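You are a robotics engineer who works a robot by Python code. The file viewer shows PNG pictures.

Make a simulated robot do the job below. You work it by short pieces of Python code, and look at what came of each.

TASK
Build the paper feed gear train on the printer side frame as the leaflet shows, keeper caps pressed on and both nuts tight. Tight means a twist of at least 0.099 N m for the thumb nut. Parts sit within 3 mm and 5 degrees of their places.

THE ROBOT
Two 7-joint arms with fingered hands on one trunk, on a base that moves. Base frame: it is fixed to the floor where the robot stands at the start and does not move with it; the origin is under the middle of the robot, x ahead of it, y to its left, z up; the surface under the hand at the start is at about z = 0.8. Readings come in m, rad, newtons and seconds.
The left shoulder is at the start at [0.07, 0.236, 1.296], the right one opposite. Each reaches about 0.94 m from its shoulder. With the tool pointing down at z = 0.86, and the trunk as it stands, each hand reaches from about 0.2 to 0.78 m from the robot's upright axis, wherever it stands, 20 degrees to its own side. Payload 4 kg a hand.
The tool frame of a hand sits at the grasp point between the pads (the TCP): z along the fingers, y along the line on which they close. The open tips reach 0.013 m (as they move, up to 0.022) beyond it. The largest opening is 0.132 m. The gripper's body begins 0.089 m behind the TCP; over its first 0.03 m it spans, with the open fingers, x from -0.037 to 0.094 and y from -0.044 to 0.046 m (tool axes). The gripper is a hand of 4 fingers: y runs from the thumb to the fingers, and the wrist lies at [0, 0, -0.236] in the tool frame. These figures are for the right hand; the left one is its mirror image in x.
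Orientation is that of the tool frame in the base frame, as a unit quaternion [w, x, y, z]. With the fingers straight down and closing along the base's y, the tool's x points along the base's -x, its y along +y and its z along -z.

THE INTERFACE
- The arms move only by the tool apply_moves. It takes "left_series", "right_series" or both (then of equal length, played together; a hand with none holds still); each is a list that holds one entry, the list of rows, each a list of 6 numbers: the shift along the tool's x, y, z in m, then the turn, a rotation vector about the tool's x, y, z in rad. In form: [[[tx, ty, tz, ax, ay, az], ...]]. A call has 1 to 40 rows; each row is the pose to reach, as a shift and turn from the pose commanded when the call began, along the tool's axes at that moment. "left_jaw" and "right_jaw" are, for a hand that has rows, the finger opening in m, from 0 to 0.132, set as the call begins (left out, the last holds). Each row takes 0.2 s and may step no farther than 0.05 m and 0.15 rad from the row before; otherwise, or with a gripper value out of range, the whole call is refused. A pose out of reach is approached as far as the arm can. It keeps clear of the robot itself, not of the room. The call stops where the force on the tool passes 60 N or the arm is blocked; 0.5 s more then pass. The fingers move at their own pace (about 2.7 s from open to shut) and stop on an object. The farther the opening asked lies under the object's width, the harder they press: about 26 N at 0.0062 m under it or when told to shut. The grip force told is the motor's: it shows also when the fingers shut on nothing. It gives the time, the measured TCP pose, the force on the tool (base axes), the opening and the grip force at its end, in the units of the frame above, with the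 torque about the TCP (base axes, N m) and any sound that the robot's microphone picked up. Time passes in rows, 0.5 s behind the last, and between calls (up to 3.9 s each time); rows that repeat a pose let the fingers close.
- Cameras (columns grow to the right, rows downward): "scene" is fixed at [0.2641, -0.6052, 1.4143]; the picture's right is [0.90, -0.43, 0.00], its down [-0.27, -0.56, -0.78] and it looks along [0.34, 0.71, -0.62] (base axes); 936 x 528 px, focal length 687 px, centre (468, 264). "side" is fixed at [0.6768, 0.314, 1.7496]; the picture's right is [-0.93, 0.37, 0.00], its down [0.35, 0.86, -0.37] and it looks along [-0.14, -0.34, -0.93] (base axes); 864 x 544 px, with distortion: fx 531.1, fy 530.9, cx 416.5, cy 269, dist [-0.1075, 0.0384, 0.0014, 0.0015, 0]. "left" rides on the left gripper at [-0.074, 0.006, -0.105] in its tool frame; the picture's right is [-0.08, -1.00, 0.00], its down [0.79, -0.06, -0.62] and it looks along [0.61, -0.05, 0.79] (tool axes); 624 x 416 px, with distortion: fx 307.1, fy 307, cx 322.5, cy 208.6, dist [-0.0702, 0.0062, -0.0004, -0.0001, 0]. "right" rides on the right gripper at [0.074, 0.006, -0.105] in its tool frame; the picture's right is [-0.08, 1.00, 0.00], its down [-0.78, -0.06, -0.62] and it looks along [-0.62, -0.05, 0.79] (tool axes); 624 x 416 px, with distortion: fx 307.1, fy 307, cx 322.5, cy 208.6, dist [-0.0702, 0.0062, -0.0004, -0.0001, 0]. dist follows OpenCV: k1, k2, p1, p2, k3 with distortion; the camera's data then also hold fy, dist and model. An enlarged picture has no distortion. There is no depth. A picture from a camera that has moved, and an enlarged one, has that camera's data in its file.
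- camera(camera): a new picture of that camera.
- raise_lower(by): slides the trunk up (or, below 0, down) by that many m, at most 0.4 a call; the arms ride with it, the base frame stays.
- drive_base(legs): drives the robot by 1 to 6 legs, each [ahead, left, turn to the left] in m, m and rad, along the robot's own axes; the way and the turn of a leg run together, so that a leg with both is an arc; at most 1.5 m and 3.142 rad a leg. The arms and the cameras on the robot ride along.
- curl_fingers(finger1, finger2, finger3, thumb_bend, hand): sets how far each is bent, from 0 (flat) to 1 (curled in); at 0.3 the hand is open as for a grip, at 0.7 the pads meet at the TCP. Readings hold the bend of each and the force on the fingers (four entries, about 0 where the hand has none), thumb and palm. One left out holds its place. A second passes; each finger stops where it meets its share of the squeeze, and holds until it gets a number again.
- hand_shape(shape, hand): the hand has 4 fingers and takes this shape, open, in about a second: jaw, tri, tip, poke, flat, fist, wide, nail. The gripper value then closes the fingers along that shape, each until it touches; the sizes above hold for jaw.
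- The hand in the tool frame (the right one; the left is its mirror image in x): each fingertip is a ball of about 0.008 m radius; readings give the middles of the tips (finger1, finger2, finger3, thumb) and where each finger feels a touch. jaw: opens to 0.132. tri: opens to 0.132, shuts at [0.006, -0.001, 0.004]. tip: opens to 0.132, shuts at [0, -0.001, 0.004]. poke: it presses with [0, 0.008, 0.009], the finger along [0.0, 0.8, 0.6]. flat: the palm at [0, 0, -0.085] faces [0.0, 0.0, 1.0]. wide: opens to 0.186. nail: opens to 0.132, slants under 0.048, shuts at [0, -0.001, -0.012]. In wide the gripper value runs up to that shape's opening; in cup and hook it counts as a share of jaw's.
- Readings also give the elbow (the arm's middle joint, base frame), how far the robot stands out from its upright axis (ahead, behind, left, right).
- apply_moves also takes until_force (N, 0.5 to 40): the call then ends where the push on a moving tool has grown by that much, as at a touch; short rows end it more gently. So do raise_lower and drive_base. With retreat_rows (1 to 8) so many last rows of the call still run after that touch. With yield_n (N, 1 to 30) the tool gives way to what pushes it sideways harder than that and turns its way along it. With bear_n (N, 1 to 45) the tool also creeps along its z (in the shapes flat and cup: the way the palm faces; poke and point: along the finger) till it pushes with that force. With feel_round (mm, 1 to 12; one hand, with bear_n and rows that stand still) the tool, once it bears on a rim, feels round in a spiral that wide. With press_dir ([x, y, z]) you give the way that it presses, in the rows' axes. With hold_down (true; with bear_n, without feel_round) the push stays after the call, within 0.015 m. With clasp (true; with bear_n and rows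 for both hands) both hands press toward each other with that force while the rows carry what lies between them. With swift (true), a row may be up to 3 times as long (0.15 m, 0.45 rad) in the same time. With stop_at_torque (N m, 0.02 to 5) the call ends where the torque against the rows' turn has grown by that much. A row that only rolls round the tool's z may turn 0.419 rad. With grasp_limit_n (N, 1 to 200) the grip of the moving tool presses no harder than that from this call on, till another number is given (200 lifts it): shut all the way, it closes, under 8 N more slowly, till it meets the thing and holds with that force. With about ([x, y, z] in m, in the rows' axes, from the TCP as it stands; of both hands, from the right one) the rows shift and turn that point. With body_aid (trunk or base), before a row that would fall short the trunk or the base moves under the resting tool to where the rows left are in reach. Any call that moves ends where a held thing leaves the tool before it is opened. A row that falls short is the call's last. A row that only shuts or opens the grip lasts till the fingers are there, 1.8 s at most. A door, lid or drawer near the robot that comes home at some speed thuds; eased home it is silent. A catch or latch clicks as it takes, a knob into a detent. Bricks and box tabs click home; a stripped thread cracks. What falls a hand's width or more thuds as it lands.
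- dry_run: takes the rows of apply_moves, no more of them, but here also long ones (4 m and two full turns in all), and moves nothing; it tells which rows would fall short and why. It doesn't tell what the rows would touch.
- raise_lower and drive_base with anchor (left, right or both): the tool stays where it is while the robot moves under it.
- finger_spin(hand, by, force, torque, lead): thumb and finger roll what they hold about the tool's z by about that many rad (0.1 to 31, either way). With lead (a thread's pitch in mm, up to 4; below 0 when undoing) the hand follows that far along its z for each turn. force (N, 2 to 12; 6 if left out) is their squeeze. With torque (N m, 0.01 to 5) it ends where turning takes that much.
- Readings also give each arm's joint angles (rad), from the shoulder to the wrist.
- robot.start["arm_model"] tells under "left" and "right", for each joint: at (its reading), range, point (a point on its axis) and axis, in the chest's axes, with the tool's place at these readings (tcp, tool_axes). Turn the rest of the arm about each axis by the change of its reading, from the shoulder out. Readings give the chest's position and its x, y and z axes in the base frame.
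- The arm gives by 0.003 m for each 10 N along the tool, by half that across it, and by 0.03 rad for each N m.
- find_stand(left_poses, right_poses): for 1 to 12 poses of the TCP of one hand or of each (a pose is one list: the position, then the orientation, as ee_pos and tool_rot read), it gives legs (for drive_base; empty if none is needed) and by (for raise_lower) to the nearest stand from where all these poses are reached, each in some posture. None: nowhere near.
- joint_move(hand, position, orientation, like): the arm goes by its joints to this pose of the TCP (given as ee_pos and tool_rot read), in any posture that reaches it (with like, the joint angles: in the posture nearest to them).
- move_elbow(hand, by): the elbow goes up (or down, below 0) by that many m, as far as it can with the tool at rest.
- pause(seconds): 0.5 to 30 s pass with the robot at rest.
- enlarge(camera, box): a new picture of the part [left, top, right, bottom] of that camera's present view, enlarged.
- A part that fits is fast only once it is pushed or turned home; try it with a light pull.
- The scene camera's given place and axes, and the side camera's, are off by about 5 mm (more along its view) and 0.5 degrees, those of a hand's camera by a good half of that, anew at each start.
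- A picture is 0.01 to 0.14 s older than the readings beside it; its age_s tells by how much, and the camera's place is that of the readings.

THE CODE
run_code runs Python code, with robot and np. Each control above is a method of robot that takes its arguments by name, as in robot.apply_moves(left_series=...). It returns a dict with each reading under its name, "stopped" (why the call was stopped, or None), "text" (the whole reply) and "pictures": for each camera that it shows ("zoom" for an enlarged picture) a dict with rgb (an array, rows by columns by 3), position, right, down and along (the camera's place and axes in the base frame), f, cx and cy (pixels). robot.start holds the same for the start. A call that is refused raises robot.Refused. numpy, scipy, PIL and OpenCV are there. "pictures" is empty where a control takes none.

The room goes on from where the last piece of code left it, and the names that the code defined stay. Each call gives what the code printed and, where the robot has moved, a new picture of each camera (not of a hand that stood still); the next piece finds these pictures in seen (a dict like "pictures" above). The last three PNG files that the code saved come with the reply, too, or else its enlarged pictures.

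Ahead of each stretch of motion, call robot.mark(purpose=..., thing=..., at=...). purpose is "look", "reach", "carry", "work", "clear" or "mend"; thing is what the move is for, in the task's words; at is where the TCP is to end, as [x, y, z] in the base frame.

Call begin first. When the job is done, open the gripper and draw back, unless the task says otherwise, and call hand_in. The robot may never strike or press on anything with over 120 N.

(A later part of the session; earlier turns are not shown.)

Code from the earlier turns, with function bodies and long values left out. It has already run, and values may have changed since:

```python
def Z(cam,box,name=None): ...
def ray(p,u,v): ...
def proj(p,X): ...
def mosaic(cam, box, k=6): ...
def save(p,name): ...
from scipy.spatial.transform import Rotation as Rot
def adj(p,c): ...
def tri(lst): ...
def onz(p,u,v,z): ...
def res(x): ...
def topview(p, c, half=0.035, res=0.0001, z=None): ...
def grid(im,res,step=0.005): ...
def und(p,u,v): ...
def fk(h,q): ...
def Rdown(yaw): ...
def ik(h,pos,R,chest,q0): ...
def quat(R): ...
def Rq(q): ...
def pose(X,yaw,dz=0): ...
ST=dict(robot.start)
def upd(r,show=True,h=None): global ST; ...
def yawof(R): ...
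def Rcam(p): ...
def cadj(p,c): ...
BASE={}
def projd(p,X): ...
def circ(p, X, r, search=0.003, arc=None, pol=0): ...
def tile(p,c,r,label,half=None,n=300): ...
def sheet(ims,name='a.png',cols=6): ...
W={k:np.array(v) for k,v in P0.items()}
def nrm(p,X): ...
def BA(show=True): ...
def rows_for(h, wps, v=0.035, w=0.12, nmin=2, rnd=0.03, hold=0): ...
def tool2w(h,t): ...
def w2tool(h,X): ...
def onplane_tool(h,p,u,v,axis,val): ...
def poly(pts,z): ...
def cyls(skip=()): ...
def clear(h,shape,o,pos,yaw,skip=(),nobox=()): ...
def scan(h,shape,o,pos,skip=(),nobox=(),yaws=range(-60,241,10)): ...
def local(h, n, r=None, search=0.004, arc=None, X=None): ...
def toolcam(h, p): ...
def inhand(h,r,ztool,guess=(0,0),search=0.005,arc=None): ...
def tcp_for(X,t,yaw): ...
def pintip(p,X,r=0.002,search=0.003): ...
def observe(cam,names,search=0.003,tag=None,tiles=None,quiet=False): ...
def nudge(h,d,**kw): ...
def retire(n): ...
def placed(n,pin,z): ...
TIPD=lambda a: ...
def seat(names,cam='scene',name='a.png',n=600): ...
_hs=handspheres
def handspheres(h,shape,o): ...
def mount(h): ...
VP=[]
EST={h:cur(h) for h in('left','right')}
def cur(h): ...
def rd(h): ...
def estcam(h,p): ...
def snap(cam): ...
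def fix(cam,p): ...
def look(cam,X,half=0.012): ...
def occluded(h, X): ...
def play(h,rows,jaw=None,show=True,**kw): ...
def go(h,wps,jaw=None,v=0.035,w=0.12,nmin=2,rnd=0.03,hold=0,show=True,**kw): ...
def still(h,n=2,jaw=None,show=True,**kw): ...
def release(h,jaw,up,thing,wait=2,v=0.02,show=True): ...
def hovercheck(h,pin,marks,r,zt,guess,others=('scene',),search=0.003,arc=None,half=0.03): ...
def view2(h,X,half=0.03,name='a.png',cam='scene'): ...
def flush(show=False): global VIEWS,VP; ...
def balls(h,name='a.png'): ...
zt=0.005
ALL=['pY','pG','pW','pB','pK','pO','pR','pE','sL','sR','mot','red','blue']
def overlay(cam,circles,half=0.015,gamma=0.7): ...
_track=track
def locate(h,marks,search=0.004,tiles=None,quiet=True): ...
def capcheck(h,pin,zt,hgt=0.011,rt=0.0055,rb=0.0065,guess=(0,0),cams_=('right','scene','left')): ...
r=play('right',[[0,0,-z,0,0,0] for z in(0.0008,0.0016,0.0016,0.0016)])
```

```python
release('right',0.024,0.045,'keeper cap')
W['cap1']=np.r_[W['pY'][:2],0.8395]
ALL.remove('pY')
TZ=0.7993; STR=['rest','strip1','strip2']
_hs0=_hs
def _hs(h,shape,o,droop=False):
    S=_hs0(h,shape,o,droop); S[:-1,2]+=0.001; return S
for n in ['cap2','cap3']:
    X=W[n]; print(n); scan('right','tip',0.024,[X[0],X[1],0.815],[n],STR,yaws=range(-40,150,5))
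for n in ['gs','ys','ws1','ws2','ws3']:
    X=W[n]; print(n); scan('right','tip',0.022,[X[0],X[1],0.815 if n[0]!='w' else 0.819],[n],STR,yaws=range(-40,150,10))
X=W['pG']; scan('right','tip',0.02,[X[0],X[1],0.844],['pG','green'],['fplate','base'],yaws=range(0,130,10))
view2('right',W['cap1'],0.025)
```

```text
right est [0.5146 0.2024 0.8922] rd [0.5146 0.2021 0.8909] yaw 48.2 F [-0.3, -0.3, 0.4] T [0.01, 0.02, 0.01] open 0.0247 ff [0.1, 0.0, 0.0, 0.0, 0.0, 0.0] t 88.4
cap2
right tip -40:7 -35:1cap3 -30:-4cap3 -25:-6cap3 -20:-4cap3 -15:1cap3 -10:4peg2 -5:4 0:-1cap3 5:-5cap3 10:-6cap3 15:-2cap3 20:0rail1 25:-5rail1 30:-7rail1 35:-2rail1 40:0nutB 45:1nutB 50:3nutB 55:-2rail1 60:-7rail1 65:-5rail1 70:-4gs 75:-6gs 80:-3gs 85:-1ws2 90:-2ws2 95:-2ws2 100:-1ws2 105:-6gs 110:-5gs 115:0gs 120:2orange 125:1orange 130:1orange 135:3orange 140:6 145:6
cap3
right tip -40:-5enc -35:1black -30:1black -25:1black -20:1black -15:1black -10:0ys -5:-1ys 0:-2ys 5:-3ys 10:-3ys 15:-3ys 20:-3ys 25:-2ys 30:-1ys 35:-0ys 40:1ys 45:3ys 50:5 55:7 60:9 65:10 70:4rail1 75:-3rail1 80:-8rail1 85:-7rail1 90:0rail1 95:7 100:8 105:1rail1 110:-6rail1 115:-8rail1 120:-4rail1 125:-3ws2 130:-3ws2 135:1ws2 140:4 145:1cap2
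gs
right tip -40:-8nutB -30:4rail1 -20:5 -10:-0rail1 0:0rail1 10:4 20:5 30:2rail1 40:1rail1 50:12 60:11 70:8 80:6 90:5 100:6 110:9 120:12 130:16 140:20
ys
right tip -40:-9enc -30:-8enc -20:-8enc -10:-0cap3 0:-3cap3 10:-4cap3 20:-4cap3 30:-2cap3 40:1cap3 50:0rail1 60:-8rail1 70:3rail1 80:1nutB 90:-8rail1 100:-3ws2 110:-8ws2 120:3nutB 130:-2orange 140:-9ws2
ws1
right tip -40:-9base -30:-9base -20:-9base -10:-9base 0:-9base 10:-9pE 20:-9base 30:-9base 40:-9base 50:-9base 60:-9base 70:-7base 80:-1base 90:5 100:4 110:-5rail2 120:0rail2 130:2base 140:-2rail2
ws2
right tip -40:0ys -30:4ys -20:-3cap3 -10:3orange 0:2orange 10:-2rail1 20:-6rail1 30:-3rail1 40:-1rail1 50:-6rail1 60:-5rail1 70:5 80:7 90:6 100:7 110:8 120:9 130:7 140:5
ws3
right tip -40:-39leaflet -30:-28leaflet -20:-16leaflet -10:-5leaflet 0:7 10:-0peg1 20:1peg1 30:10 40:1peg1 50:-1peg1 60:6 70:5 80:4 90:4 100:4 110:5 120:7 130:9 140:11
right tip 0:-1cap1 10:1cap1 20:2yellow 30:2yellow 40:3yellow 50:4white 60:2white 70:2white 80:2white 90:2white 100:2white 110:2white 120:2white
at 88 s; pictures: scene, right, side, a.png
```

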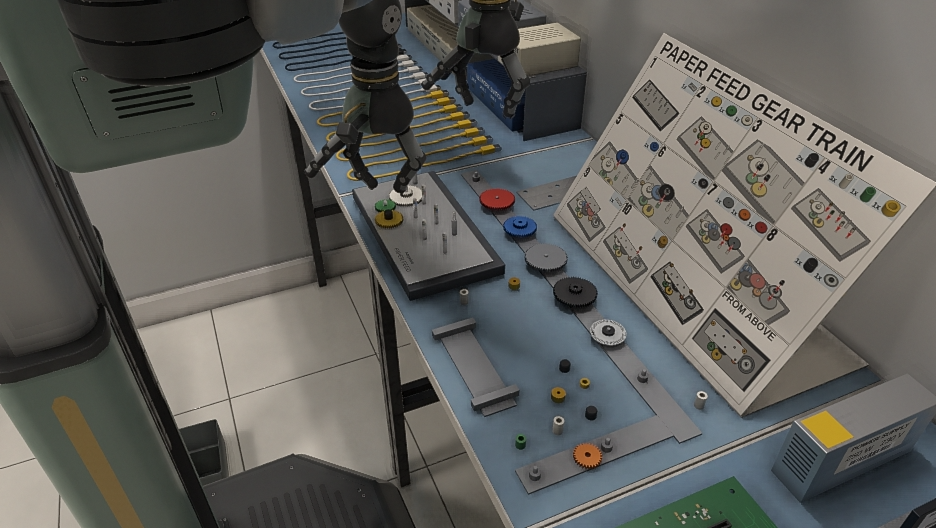

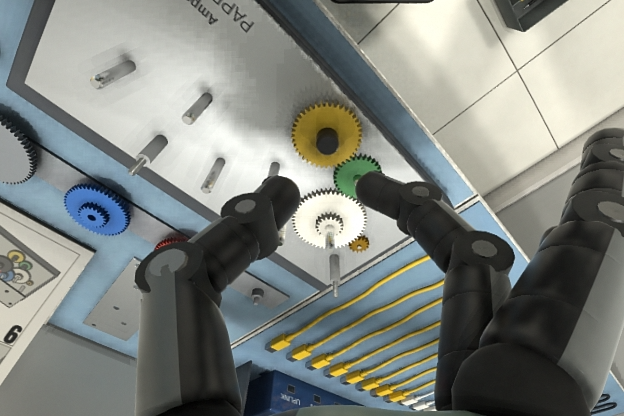

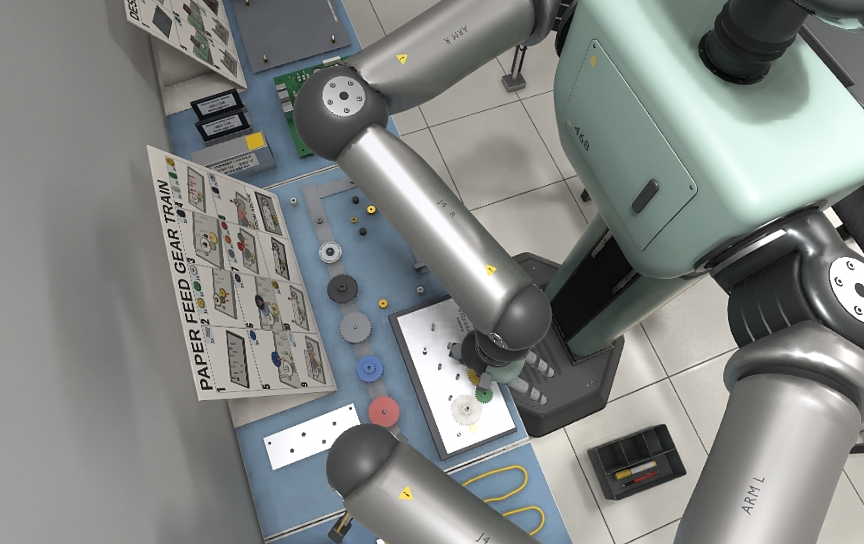

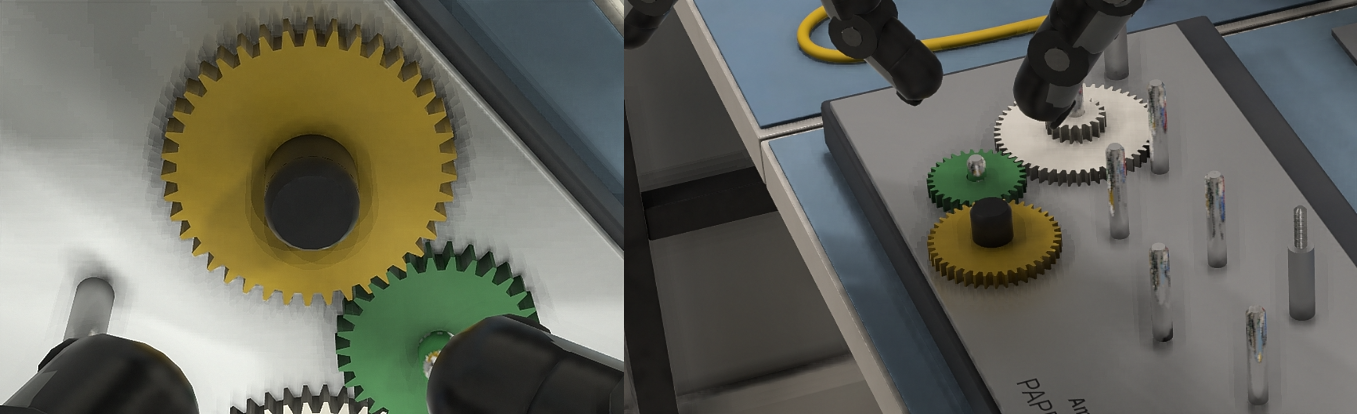

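```python
def rows_for(h,wps,v=0.035,w=0.12,nmin=2,rnd=0.03,hold=0):
    p0,R0=cur(h); P=[p0]; Rs=[R0]
    for p,R in wps:
        P.append(np.array(p,float)); Rs.append(Rs[-1] if R is None else (R if np.ndim(R)==2 else Rdown(np.radians(R))))
    S=[];Q=[]
    for i in range(len(P)-1):
        d=np.linalg.norm(P[i+1]-P[i]); rv=Rot.from_matrix(Rs[i].T@Rs[i+1]).as_rotvec()
        m=max(2,int(max(d/0.001,np.linalg.norm(rv)/0.01)))
        for t in np.arange(m)/m: S.append(P[i]+(P[i+1]-P[i])*t); Q.append(Rot.from_matrix(R0.T@Rs[i])*Rot.from_rotvec(rv*t))
    S.append(P[-1]); Q.append(Rot.from_matrix(R0.T@Rs[-1]))
    S=np.array(S); V=np.array([q.as_rotvec() for q in Q])
    if len(wps)>1 and rnd>0:
        k=int(rnd/0.001/2); S2=S.copy()
        for i in range(len(S)):
            kk=min(k,i,len(S)-1-i); S2[i]=S[i-kk:i+kk+1].mean(0)
        S=S2
    c=np.r_[0,np.cumsum(np.maximum(np.linalg.norm(np.diff(S,axis=0),axis=1)/v,np.linalg.norm(np.diff(V,axis=0),axis=1)/w)+1e-9)]
    L=c[-1]; up=np.array([0.2,0.5,0.8]) if v>0.015 else np.array([0.5]); dn=np.array([0.75,0.5,0.3,0.15,0.06]) if v>0.015 else np.array([0.5])
    n=nmin
    while True:
        sp=np.ones(n); sp[:len(up)]=up[:n]; k=min(n,len(dn)); sp[n-k:]=np.minimum(sp[n-k:],dn[len(dn)-k:])
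        if sp.sum()>=L: break
        n+=1
    s=np.cumsum(sp)/sp.sum()*L; rows=[]
    for si in s:
        p=np.array([np.interp(si,c,S[:,j]) for j in range(3)]); rv=np.array([np.interp(si,c,V[:,j]) for j in range(3)])
        rows.append([float(a) for a in np.r_[R0.T@(p-p0),rv]])
    return rows+[rows[-1]]*hold
LOOSE=['gs','ws1','ws2','ws3','ys','nutA','nutB','orange','cap2','cap3','black','grey','blue','red']
def marks_near(h,k=9,extra=()):
    p,_=cur(h); snap(h); b=fix(h,BASE[h]); L=[]
    for n in set(LOOSE+ALL+list(extra)):
        (u,w),z=projd(b,W[n])
        if z>0.03 and 8<u<616 and 8<w<372 and np.hypot(*nrm(b,W[n]))<1.3 and not occluded(h,W[n]): L.append((np.linalg.norm(W[n]-p),n))
    return [n for _,n in sorted(L)[:k]]
def to_pick(h,n,yaw,zh,jaw,thing,zc=0.892,zg=0.815):
    X=W[n]; p0,R0=cur(h); robot.mark(purpose='reach',thing=thing,at=[float(X[0]),float(X[1]),zg])
    wps=[([X[0],X[1],max(zh+0.035,min(zc,p0[2])-0.02)],yaw),([X[0],X[1],zh],yaw)]
    if p0[2]<zc-0.004: wps=[([p0[0],p0[1],zc],None)]+wps
    go(h,wps,jaw=jaw,v=0.045,rnd=0.04)
    locate(h,marks_near(h)); print(n,'in tool',w2tool(h,W[n]))
def sink(h,n,yaw,z,aim=(0.0005,0.0),force=3,v=0.005):
    tg=tcp_for(W[n],[aim[0],aim[1],0],yaw); p0,_=cur(h)
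    r=go(h,[([tg[0],tg[1],p0[2]-0.45*(p0[2]-z)],yaw),([tg[0],tg[1],z],yaw)],v=v,rnd=0.004,until_force=force)
    locate(h,marks_near(h)); t=w2tool(h,W[n]); print(n,'in tool',t,'tips',ST[h+'_fingertips']); return t
to_pick('right','cap3',60,0.835,0.025,'keeper cap')
t=sink('right','cap3',60,0.813)
view2('right',W['cap3'],0.025)
```

```text
right est [ 0.606  -0.1418  0.835 ] rd [ 0.6047 -0.143   0.8346] yaw 59.7 F [0.2, 0.8, 0.6] T [0.01, -0.02, 0.0] open 0.0247 ff [0.0, 0.0, 0.0, 0.1, 0.0, 0.0] t 92.3

locate used ['ys', 'nutB', 'black', 'nutA', 'grey'] corr [-1.5 -0.5 -0.5  0.5  3.5 -6.1] rms 0.01 pos [ 0.6045 -0.1423  0.8345] tilt [-0.2   0.03]

locate used ['ys', 'nutB', 'black', 'nutA', 'grey'] corr [-0.   0.   0.  -0.2  0.   0. ] rms 0.01 pos [ 0.6045 -0.1423  0.8345] tilt [-0.2   0.02]
cap3 in tool [-0.0012 -0.0011  0.0241]
right est [ 0.6062 -0.1413  0.814 ] rd [ 0.6071 -0.142   0.814 ] yaw 60.3 F [-0.4, 0.3, -0.4] T [0.02, 0.03, 0.04] open 0.0264 ff [0.0, 0.1, 0.1, 0.0, 0.0, 0.0] t 94.2
  TEXT: ["stopped in row 6 (right hand): the force on the tool changed by as much as was asked; the commanded pose now lies on the row's line, as far along as the tool got"]

locate used ['ys', 'nutB', 'black', 'nutA'] corr [ 1.4  0.7  0.9 -1.7 -2.2  3.6] rms 0.01 pos [ 0.6076 -0.1406  0.8149] tilt [ 0.12 -0.1 ]

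locate used ['ys', 'nutB', 'black', 'nutA'] corr [-0.  -0.   0.1 -0.4  0.2 -0.2] rms 0.01 pos [ 0.6076 -0.1407  0.815 ] tilt [ 0.12 -0.12]
cap3 in tool [0.0017 0.0009 0.0045] tips [[0.0231, 0.1011, -0.0117], [0.0006, 0.0207, 0.0047], [-0.0233, 0.1018, -0.0121], [-0.0003, -0.0209, 0.0031]]
at 94 s; pictures: scene, right, side, a.png
```

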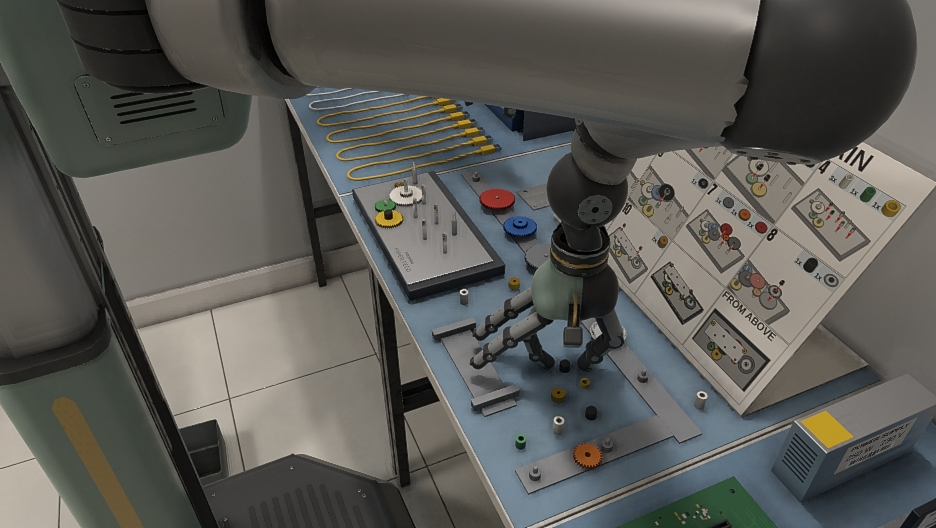

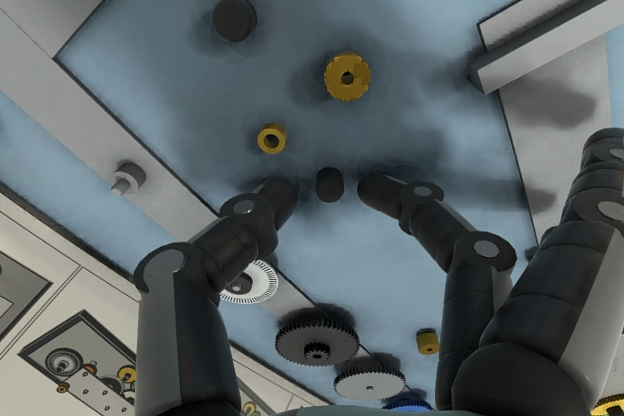

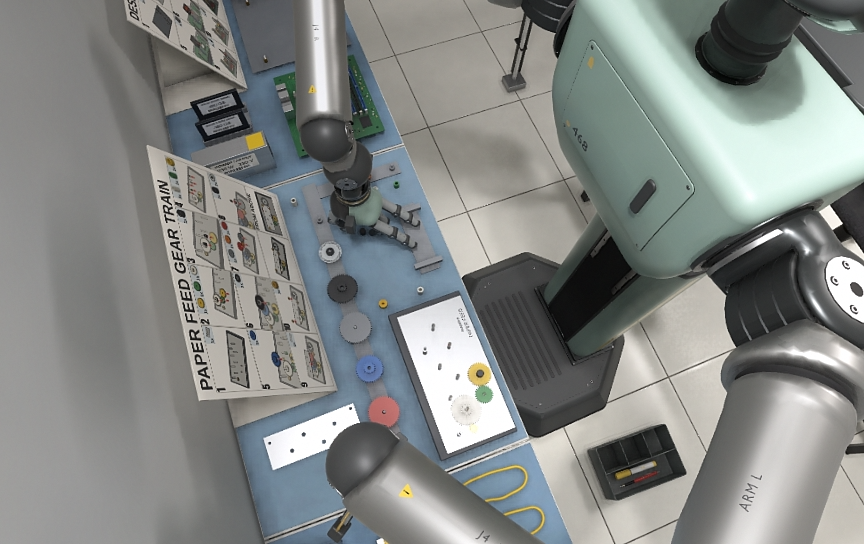

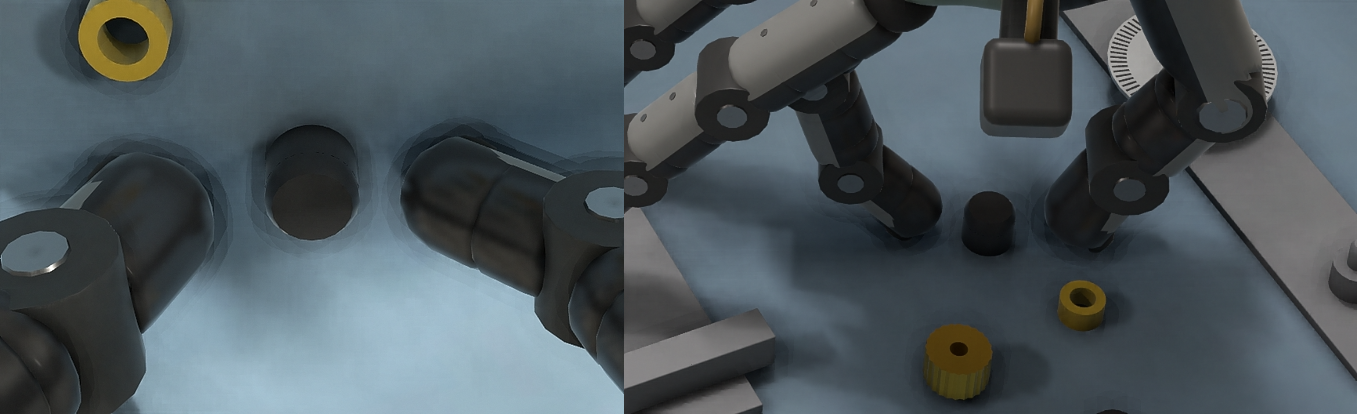

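```python
# the arm stops about 1 mm off its aim at random, so I keep the aim (CMD) apart from the seen pose (EST)
CMD={'right':(np.array([0.6066,-0.1412,0.8145]),cur('right')[1]),'left':cur('left')}; VAR={'right':0.5,'left':0.7}
_cur=cur; _rows_for=rows_for
def rows_for(h,*a,**k):
    e=EST[h]; EST[h]=CMD[h]
    try: return _rows_for(h,*a,**k)
    finally: EST[h]=e
def track(h,rows,r,soft=False):
    EST[h]=CMD[h]; p0=CMD[h][0].copy(); _track(h,rows,r,soft); CMD[h]=cur(h)
    L=np.linalg.norm(CMD[h][0]-p0); VAR[h]+=0.03+(3*L)**2
_locate2=locate
def locate(h,marks,search=0.004,tiles=None,quiet=True,gain=None):
    import io,contextlib
    with contextlib.redirect_stdout(io.StringIO()) as f: d=_locate2(h,marks,search,tiles,quiet)
    if d is None: print('LOCATE FAILED'); return None
    k=VAR[h]/(VAR[h]+0.8) if gain is None else gain
    if gain is None and STAMP.get(h)==ST['clock']: k=0
    STAMP[h]=ST['clock']; VAR[h]*=1-k
    e=EST[h][0]-CMD[h][0]; rv=Rot.from_matrix(EST[h][1]@CMD[h][1].T).as_rotvec()
    CMD[h]=(CMD[h][0]+k*e,Rot.from_rotvec(min(k,0.4)*rv).as_matrix()@CMD[h][1])
    print(' locate',f.getvalue().strip().split('\n')[-1].split(' corr')[0][12:],'pos',EST[h][0],'seen-aim mm',np.round(e*1000,1),'rot',np.round(rv*1000,1),'gain %.2f'%k)
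    return d
STAMP={}
def nudge(h,d,**kw):
    p0=CMD[h][0].copy(); return go(h,[(p0+np.array(x),None) for x in d],**kw)
def release(h,jaw,up,thing,wait=2,v=0.02,show=True):
    p0=CMD[h][0].copy(); robot.mark(purpose='clear',thing=thing,at=[float(x) for x in p0+[0,0,up]])
    return play(h,[[0.0]*6]*wait+rows_for(h,[(p0+[0,0,up],None)],v=v),jaw,show)
def gone(n):
    flush(); retire(n)
    if n in LOOSE: LOOSE.remove(n)
    if n in ALL: ALL.remove(n)
r=play('right',[[0.0008,0.0005,0.0,0,0,0]]*4,jaw=0.0,grasp_limit_n=6); print(r['right_fingertips'])
locate('right',marks_near('right')); zt=w2tool('right',W['cap3'])[2]; print(zt)
t1,s1,im1=inhand('right',0.0055,zt,(0,0),0.003,arc=[(-50,50),(130,230)]); t2,s2,im2=inhand('right',0.0065,zt+0.011,(0,0),0.003,arc=[(110,250)]); print(t1,s1,t2,s2)
save(np.hstack([im1,im2]),'a.png')
```

```text
right est [ 0.6058 -0.1416  0.8145] rd [ 0.6057 -0.1419  0.8143] yaw 60.3 F [0.3, -0.7, 0.6] T [-0.01, -0.02, -0.02] open 0.0113 ff [0.1, 4.5, 0.0, 0.1, 5.3, 0.0] t 96.1
[[0.0235, 0.0896, -0.0027], [-0.0002, 0.0106, 0.0036], [-0.0231, 0.0875, -0.0017], [-0.0006, -0.014, 0.0026]]
 locate ['ys', 'nutB', 'black', 'nutA'] pos [ 0.6058 -0.1416  0.8148] seen-aim mm [0.1 0.1 0.3] rot [-0.4 -0.7  0.1] gain 0.40
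0.00433542607666089
[ 0.     -0.0005  0.0043] 6.533661842346191 [-0.0001 -0.0005  0.0153] 5.954356670379639
at 96 s; pictures: scene, right, side, a.png
```

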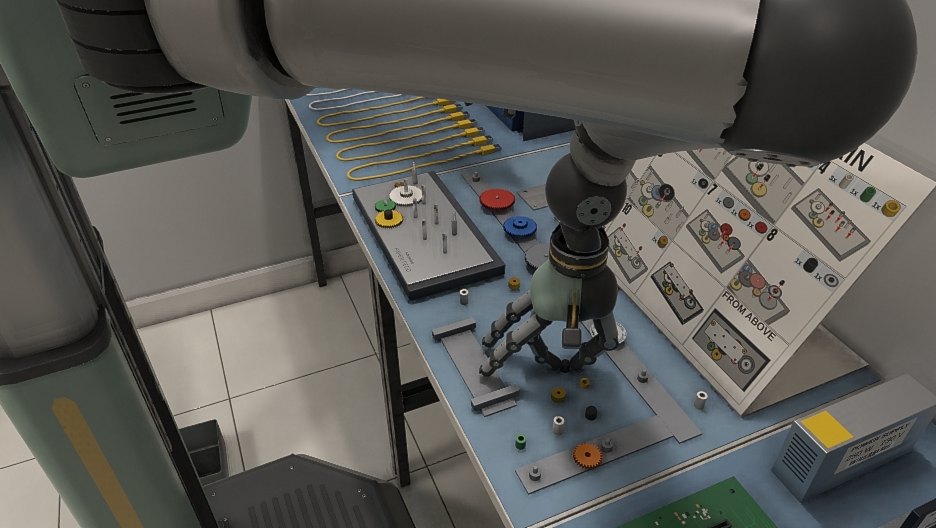

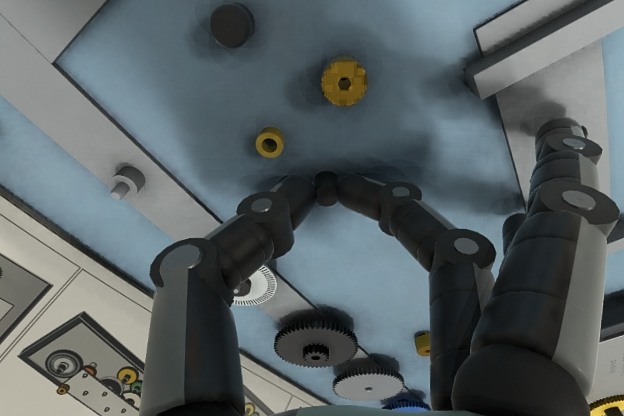

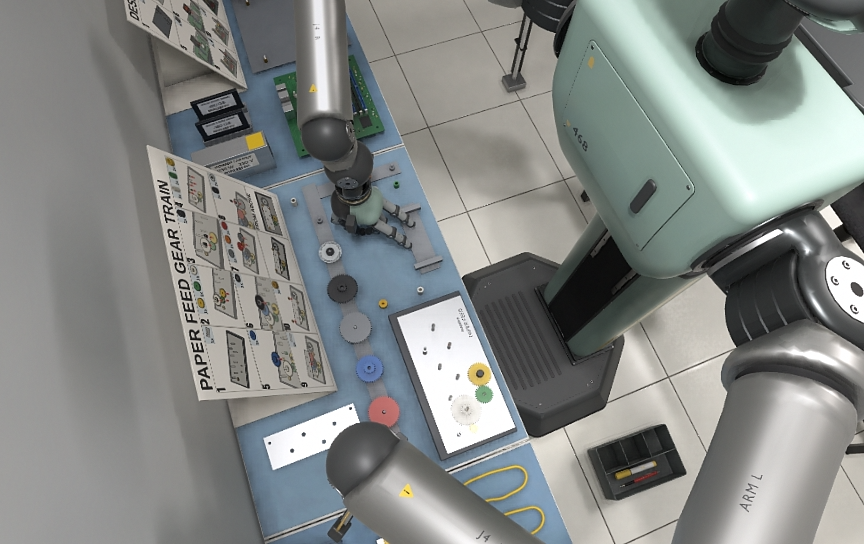

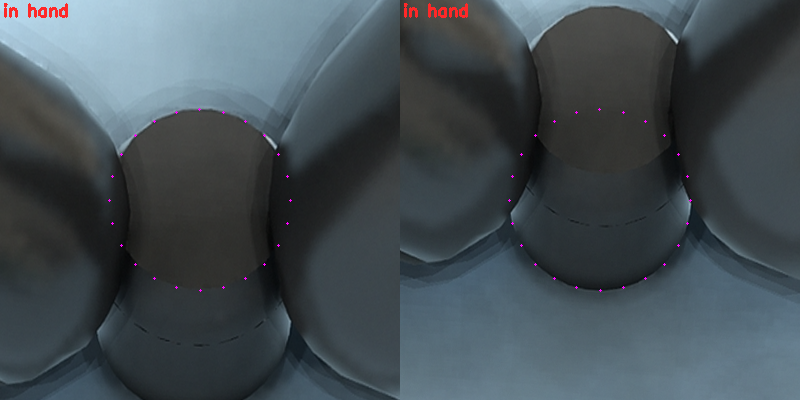

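```python
def carry(h,pin,tb,yaw,thing,gap=0.005,zc=0.892,lift=0.012,zend=None):
    p0,R0=CMD[h]; tg=tcp_for(W[pin]+[0,0,gap],tb,yaw)
    robot.mark(purpose='carry',thing=thing,at=[float(tg[0]),float(tg[1]),float(zend or tg[2]-gap-0.007)])
    zc=max(zc,tg[2]+0.018); y0=yawof(R0)
    rows=rows_for(h,[(p0+[0,0,zc-p0[2]],y0),([tg[0],tg[1],zc],yaw),(tg,yaw)],v=0.04,rnd=0.036)
    first=[[0,0,-0.003,0,0,0]] if np.linalg.norm(rows[0][:3])>0.005 else []
    return play(h,first+rows)
gone('cap3')
carry('right','pG',t2,55,'keeper cap')
e=capcheck('right','pG',zt)
```

```text
right est [0.5209 0.2368 0.8556] rd [0.5207 0.2375 0.8569] yaw 55.4 F [-0.3, 0.1, 0.4] T [0.0, 0.04, 0.01] open 0.0109 ff [0.0, 4.4, 0.0, 0.0, 4.4, 0.0] t 100.8
 locate ['pK', 'pO', 'pR', 'sL', 'mot', 'red'] pos [0.5207 0.2374 0.8567] seen-aim mm [-0.2  0.6  1.1] rot [1.6 0.2 3.9] gain 0.68
top [ 0.     -0.0005  0.0043] 7.3 bottom [-0.0002 -0.0004  0.0153] 6.8 top-pin [-0.33  0.46 17.14] bottom-pin [-0.27  0.68  6.14]
at 101 s; pictures: scene, right, side, a.png
```

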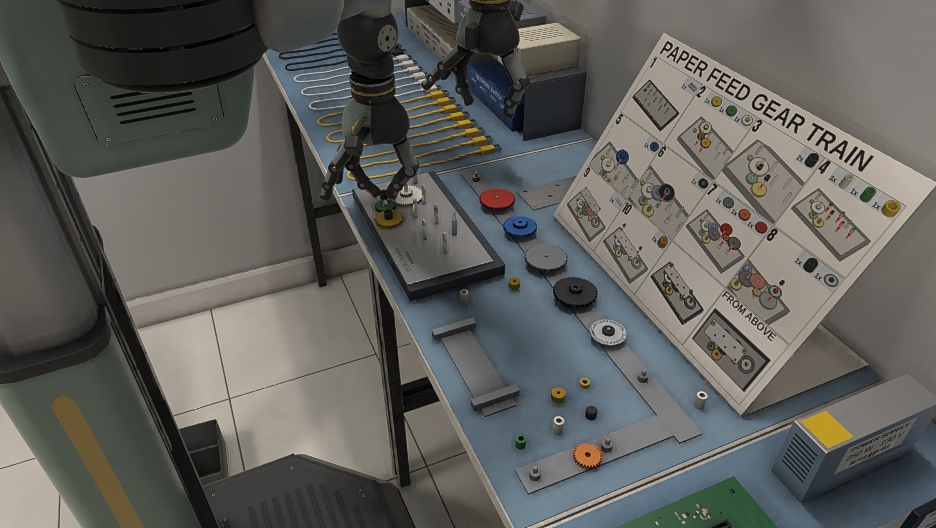

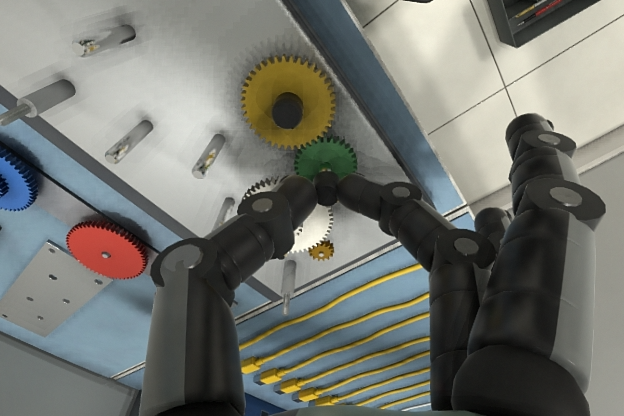

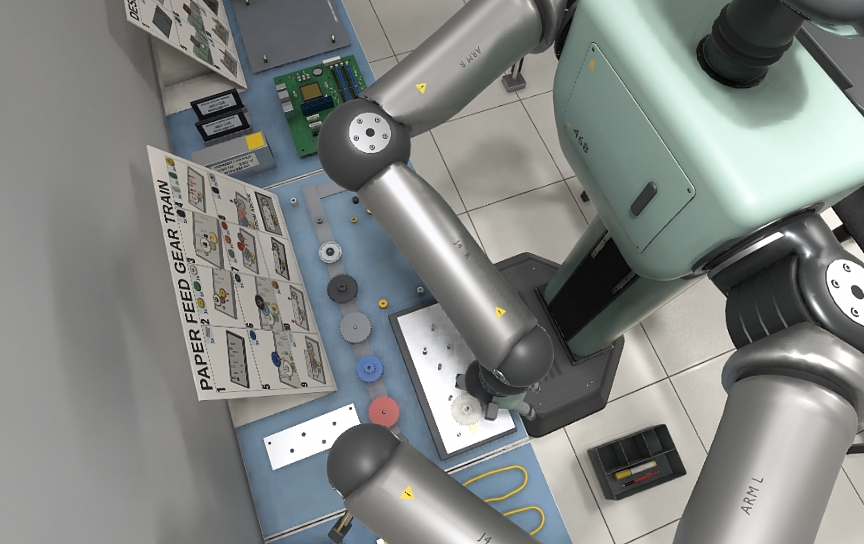

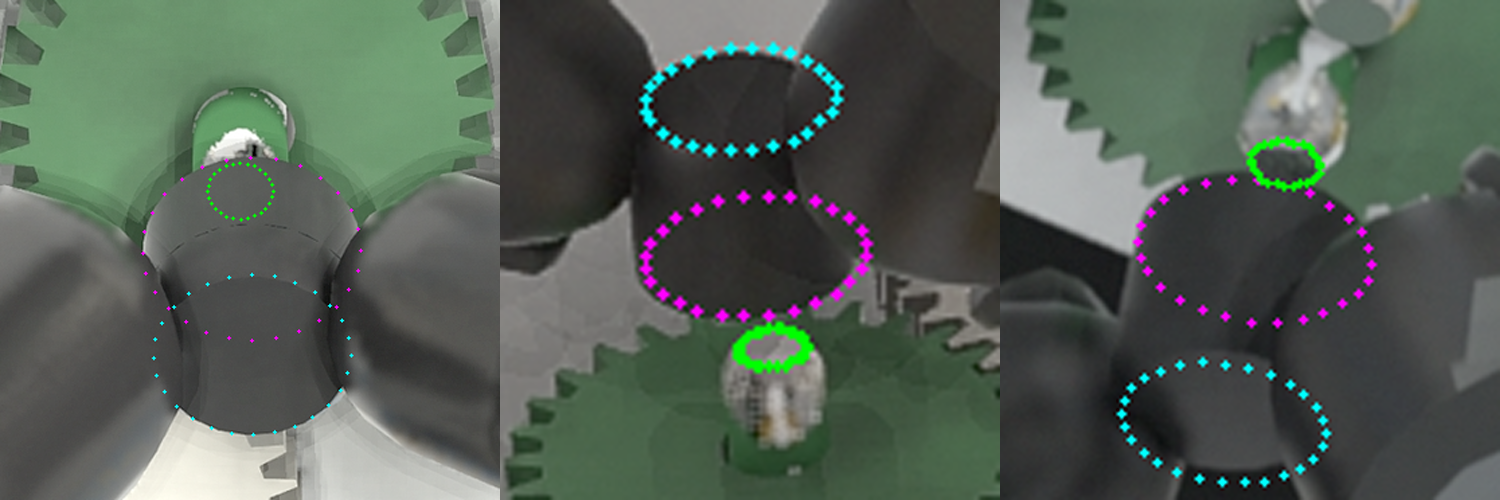

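```python
robot.mark(purpose='work',thing='keeper cap',at=[0.5213,0.2366,0.843])
r=nudge('right',[[0.0003,-0.0007,-0.003],[0.0003,-0.0007,-0.014]],v=0.002,rnd=0,until_force=4)
e=capcheck('right','pG',zt)
```

```text
right est [0.5211 0.2365 0.8444] rd [0.5212 0.2367 0.8444] yaw 55.4 F [-0.5, 0.4, 1.8] T [0.03, -0.02, 0.0] open 0.0108 ff [0.1, 5.6, 0.0, 0.0, 4.3, 0.1] t 103.5
  TEXT: ["stopped in row 9 (right hand): the force on the tool changed by as much as was asked; the commanded pose now lies on the row's line, as far along as the tool got"]
 locate ['pK', 'pO', 'pR', 'sL', 'mot', 'red'] pos [0.5216 0.2366 0.8448] seen-aim mm [0.6 0.1 0.4] rot [1.2 0.2 2.6] gain 0.42
top [-0.0003 -0.0001  0.0043] 5.3 bottom [-0.0003 -0.      0.0153] 4.4 top-pin [0.47 0.18 5.17] bottom-pin [ 0.44  0.22 -5.83]
at 104 s; pictures: scene, right, side, a.png
```

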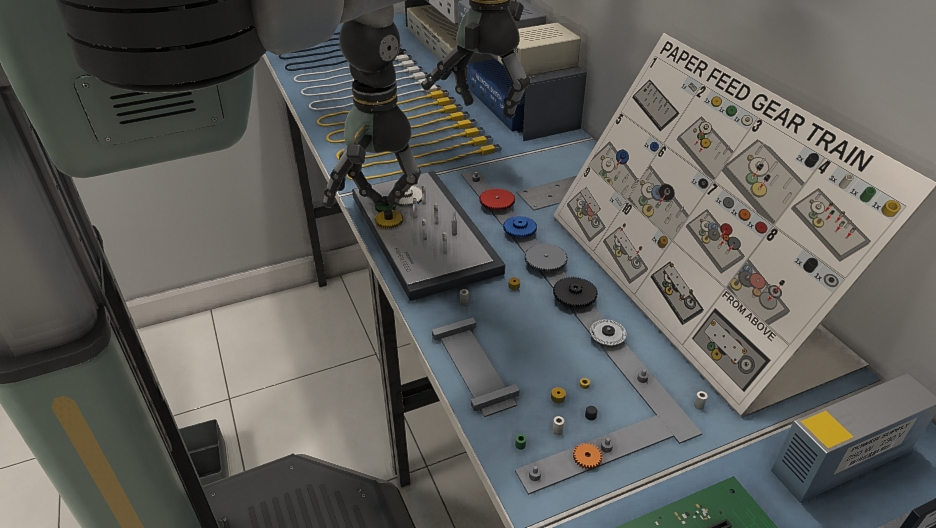

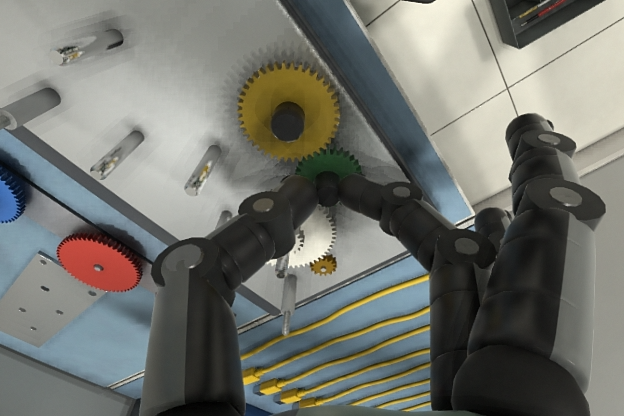

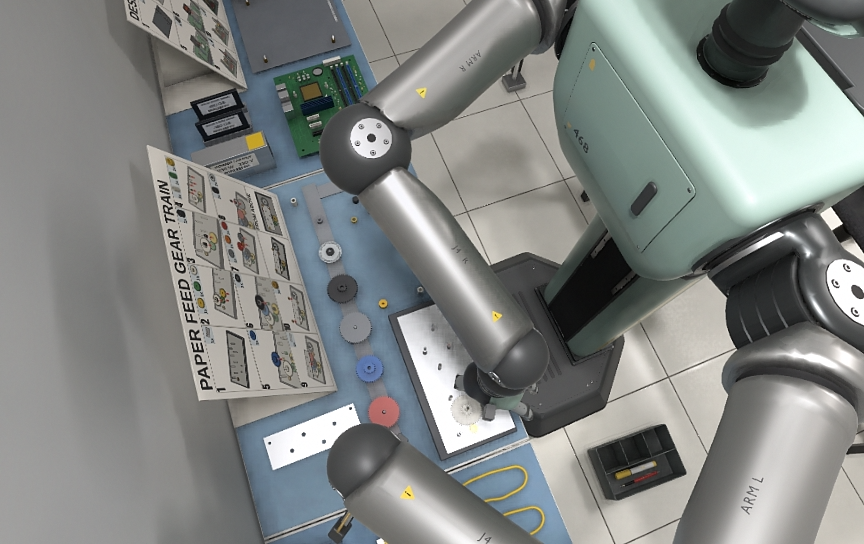

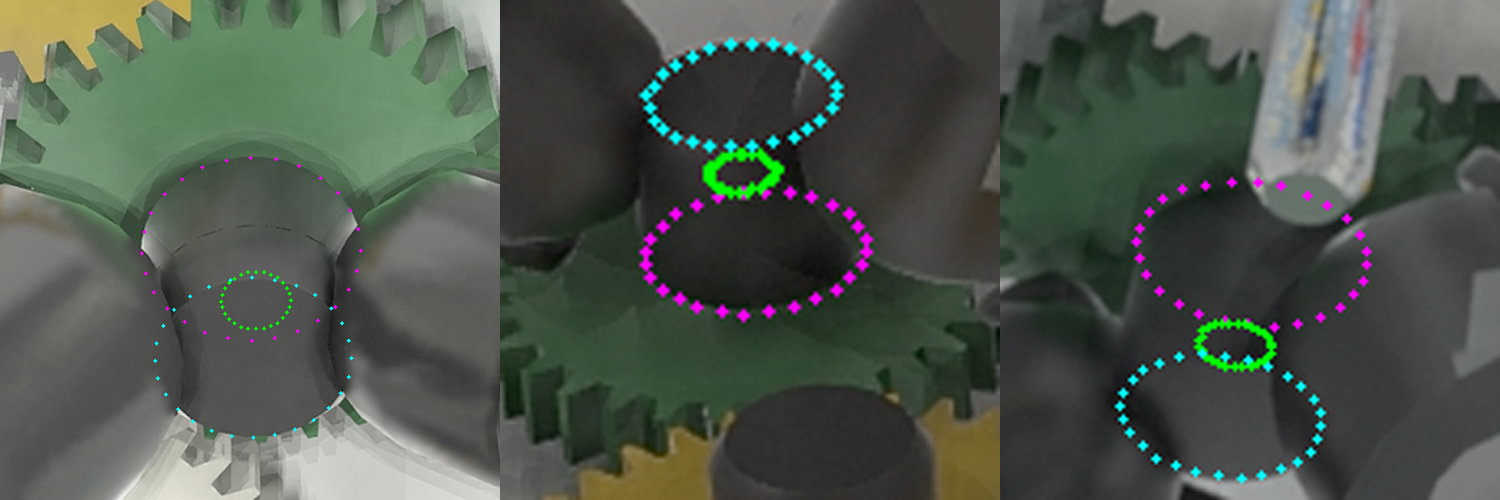

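```python
def press_cap(h):
    r=play(h,[[0,0,0.001*k,0,0,0] for k in(0,0.8,1.6,2.4,3.2,4.0,4.8,5.6)],jaw=0.0,grasp_limit_n=16,until_force=14)
    return r
r=press_cap('right')
if 'snap' in r['text']:
    play('right',[[0,0,-z,0,0,0] for z in(0.002,0.004,0.006,0.0072,0.0072,0.0072)],grasp_limit_n=8)
e=capcheck('right','pG',zt)
```

```text
right est [0.5213 0.2366 0.839 ] rd [0.5216 0.2354 0.8413] yaw 55.4 F [-1.8, -0.7, 13.7] T [-0.03, 0.05, -0.01] open 0.0105 ff [0.0, 19.7, 0.0, 0.0, 20.6, 0.0] t 105.3
  TEXT: ['heard: snap']
right est [0.5213 0.2365 0.8462] rd [0.5216 0.2348 0.8442] yaw 55.4 F [-2.0, 0.4, -0.9] T [0.01, -0.01, 0.01] open 0.0094 ff [0.0, 6.3, 0.1, 0.0, 4.4, 0.0] t 106.6
 locate ['pK', 'pO', 'pR', 'sL', 'mot', 'red'] pos [0.5218 0.2362 0.845 ] seen-aim mm [ 0.5 -0.3 -1.1] rot [0.9 0.3 1.2] gain 0.33
top [0.0007 0.0007 0.0043] 4.3 bottom [0.0006 0.0006 0.0153] 4.3 top-pin [-0.51 -0.55  5.45] bottom-pin [-0.37 -0.5  -5.55]
at 107 s; pictures: scene, side, a.png
```

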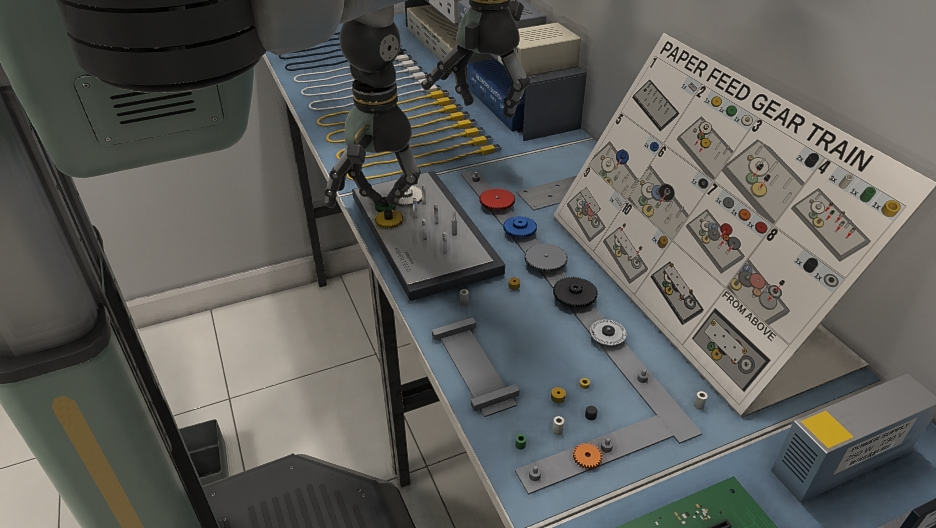

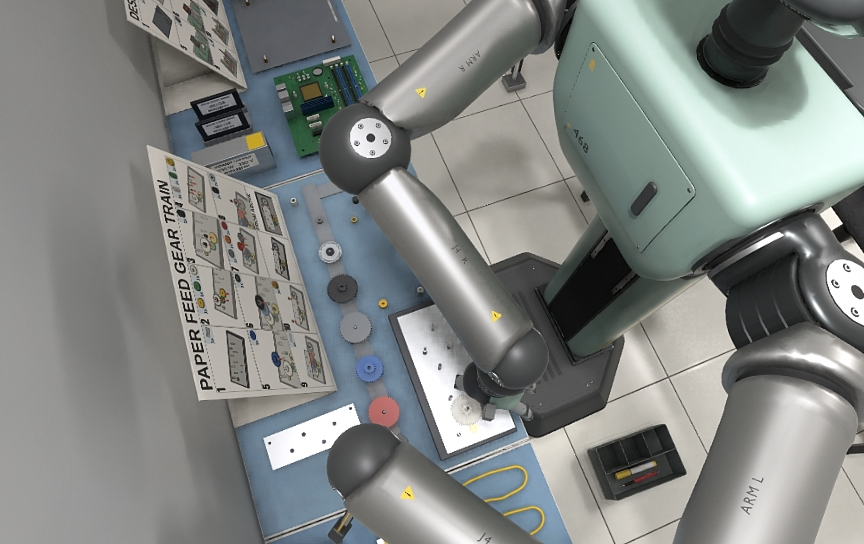

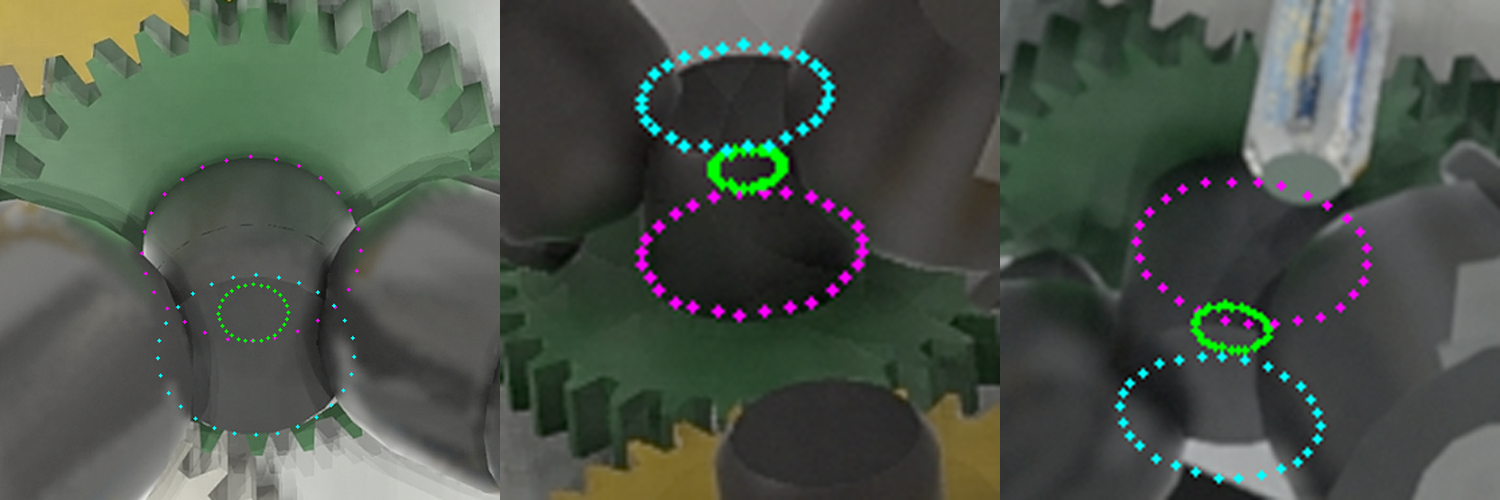

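```python
release('right',0.022,0.047,'keeper cap')
W['cap3']=np.r_[W['pG'][:2],0.8395]; ALL.remove('pG')
for n in ['gs','ys','ws1','ws2','ws3']:
    X=W[n]; print(n); scan('right','tip',0.022,[X[0],X[1],0.815 if n[0]!='w' else 0.819],[n],STR,yaws=range(-20,150,5))
X=W['ys']; print('ys nail'); scan('right','nail',0.022,[X[0],X[1],0.7985],['ys'],STR,yaws=range(-40,150,5))
for n in ['pB','pK','pR','pO','pE']:
    X=W[n]; print(n); scan('right','tip',0.018,[X[0],X[1],0.848],[n],['fplate','base'],yaws=range(-20,150,5))
view2('right',W['cap3'],0.025)
```

```text
right est [0.5215 0.2364 0.8928] rd [0.5203 0.2354 0.8921] yaw 55.4 F [0.2, -0.4, -0.4] T [-0.03, 0.02, -0.01] open 0.0215 ff [0.0, 0.0, 0.0, 0.0, 0.0, 0.0] t 109.6
gs
right tip -20:5 -15:2rail1 -10:-0rail1 -5:1rail1 0:0rail1 5:0rail1 10:4 15:5 20:5 25:3rail1 30:2rail1 35:-0rail1 40:1rail1 45:6 50:12 55:13 60:11 65:9 70:8 75:7 80:6 85:5 90:5 95:6 100:6 105:7 110:9 115:10 120:12 125:14 130:16 135:18 140:20 145:22
ys
right tip -20:-8enc -15:-1enc -10:6 -5:8 0:9 5:11 10:12 15:14 20:16 25:18 30:20 35:18 40:14 45:7 50:0rail1 55:-6rail1 60:-8rail1 65:-4rail1 70:3rail1 75:3nutB 80:1nutB 85:-2rail1 90:-8rail1 95:-8rail1 100:-3ws2 105:-8ws2 110:-8ws2 115:-3ws2 120:3nutB 125:0orange 130:-2orange 135:-4ws2 140:-9ws2 145:-7ws2
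ws1
right tip -20:-9base -15:-9base -10:-9base -5:-9base 0:-9base 5:-9base 10:-9pE 15:-9base 20:-9base 25:-9base 30:-9base 35:-9base 40:-9base 45:-9base 50:-9base 55:-9base 60:-9base 65:-9base 70:-7base 75:-4base 80:-1base 85:1base 90:5 95:10 100:4 105:-0rail2 110:-5rail2 115:-4rail2 120:0rail2 125:4base 130:2base 135:0base 140:-2rail2 145:-6rail2
ws2
right tip -20:5 -15:4 -10:3orange -5:2orange 0:2orange 5:1rail1 10:-2rail1 15:-6rail1 20:-6rail1 25:-6rail1 30:-3rail1 35:2rail1 40:-1rail1 45:-4rail1 50:-6rail1 55:-6rail1 60:-5rail1 65:-1rail1 70:5 75:8 80:7 85:7 90:6 95:6 100:7 105:7 110:8 115:9 120:9 125:8 130:7 135:6 140:5 145:5
ws3
right tip -20:-16leaflet -15:-11leaflet -10:-5leaflet -5:1leaflet 0:7 5:3peg1 10:-0peg1 15:-1peg1 20:1peg1 25:5 30:10 35:6 40:1peg1 45:-1peg1 50:-1peg1 55:2peg1 60:6 65:6 70:5 75:5 80:4 85:4 90:4 95:4 100:4 105:5 110:5 115:6 120:7 125:8 130:9 135:10 140:11 145:13
ys nail
right nail -40:-9enc -35:-10enc -30:-9enc -25:-9enc -20:-9enc -15:-3enc -10:-1cap2 -5:1cap2 0:3cap2 5:6 10:9 15:12 20:14 25:17 30:19 35:18 40:11 45:4 50:-2rail1 55:-8rail1 60:-9rail1 65:-9rail1 70:-4rail1 75:-0nutB 80:-2nutB 85:-4nutB 90:-9rail1 95:-9rail1 100:-6ws2 105:-10ws2 110:-10ws2 115:-5ws2 120:-2gs 125:-4gs 130:-7orange 135:-7orange 140:-10ws2 145:-10ws2
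pB
right tip -20:5 -15:6 -10:6 -5:6 0:5 5:3pW 10:0pW 15:-2pW 20:-5pW 25:-8pW 30:-10pW 35:-10pW 40:-8pW 45:-5pW 50:-3pW 55:-0pW 60:3pW 65:5 70:6 75:6 80:5 85:2cap1 90:0cap1 95:2cap1 100:5 105:6 110:5 115:2pK 120:-1pK 125:-3pK 130:-6pK 135:-7pK 140:-7pK 145:-6pK
pK
right tip -20:2pB -15:2sL -10:-4sL -5:-3sL 0:3sL 5:5 10:4 15:3pR 20:1pR 25:-0pR 30:-1pR 35:-2pR 40:-2pR 45:-1pR 50:-0pR 55:1pR 60:2pR 65:4 70:5 75:4 80:5 85:5 90:6 95:6 100:6 105:7 110:7 115:5 120:4pB 125:2pB 130:1pB 135:1pB 140:1pB 145:1pB
pR
right tip -20:1sL -15:0pW -10:-6pW -5:-7pW 0:-1pW 5:1sL 10:0sR 15:-3cap3 20:-5cap3 25:-8pW 30:-7pK 35:-8pK 40:-8pK 45:-7pK 50:-5pK 55:-5cap3 60:-2cap3 65:3cap1 70:-1cap1 75:-3cap1 80:-1cap1 85:3cap1 90:7 95:8 100:10 105:7 110:4pO 115:1pO 120:-2pO 125:-4pO 130:-5pO 135:-5pO 140:-4pO 145:-3pE
pO
right tip -20:-3pW -15:2pW -10:-0pB -5:-2pB 0:0pW 5:-4pW 10:-3cap1 15:-1cap1 20:4cap1 25:6 30:4 35:-1cap1 40:-3cap1 45:-3cap1 50:1cap1 55:6 60:7 65:6 70:5 75:4sR 80:3sR 85:4sR 90:5 95:6 100:7 105:9 110:8 115:6 120:5 125:4 130:4pR 135:4pR 140:4 145:5
pE
right tip -20:3pR -15:0pK -10:-3pK -5:1pK 0:-3pR 5:-5pR 10:-2pO 15:-3pO 20:-3pO 25:-3pO 30:-1pO 35:2pO 40:4 45:7 50:10 55:13 60:16 65:19 70:22 75:24 80:24 85:22 90:20 95:18 100:16 105:14 110:12 115:10 120:8 125:6 130:5 135:4 140:4 145:5
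at 110 s; pictures: scene, right, side, a.png
```

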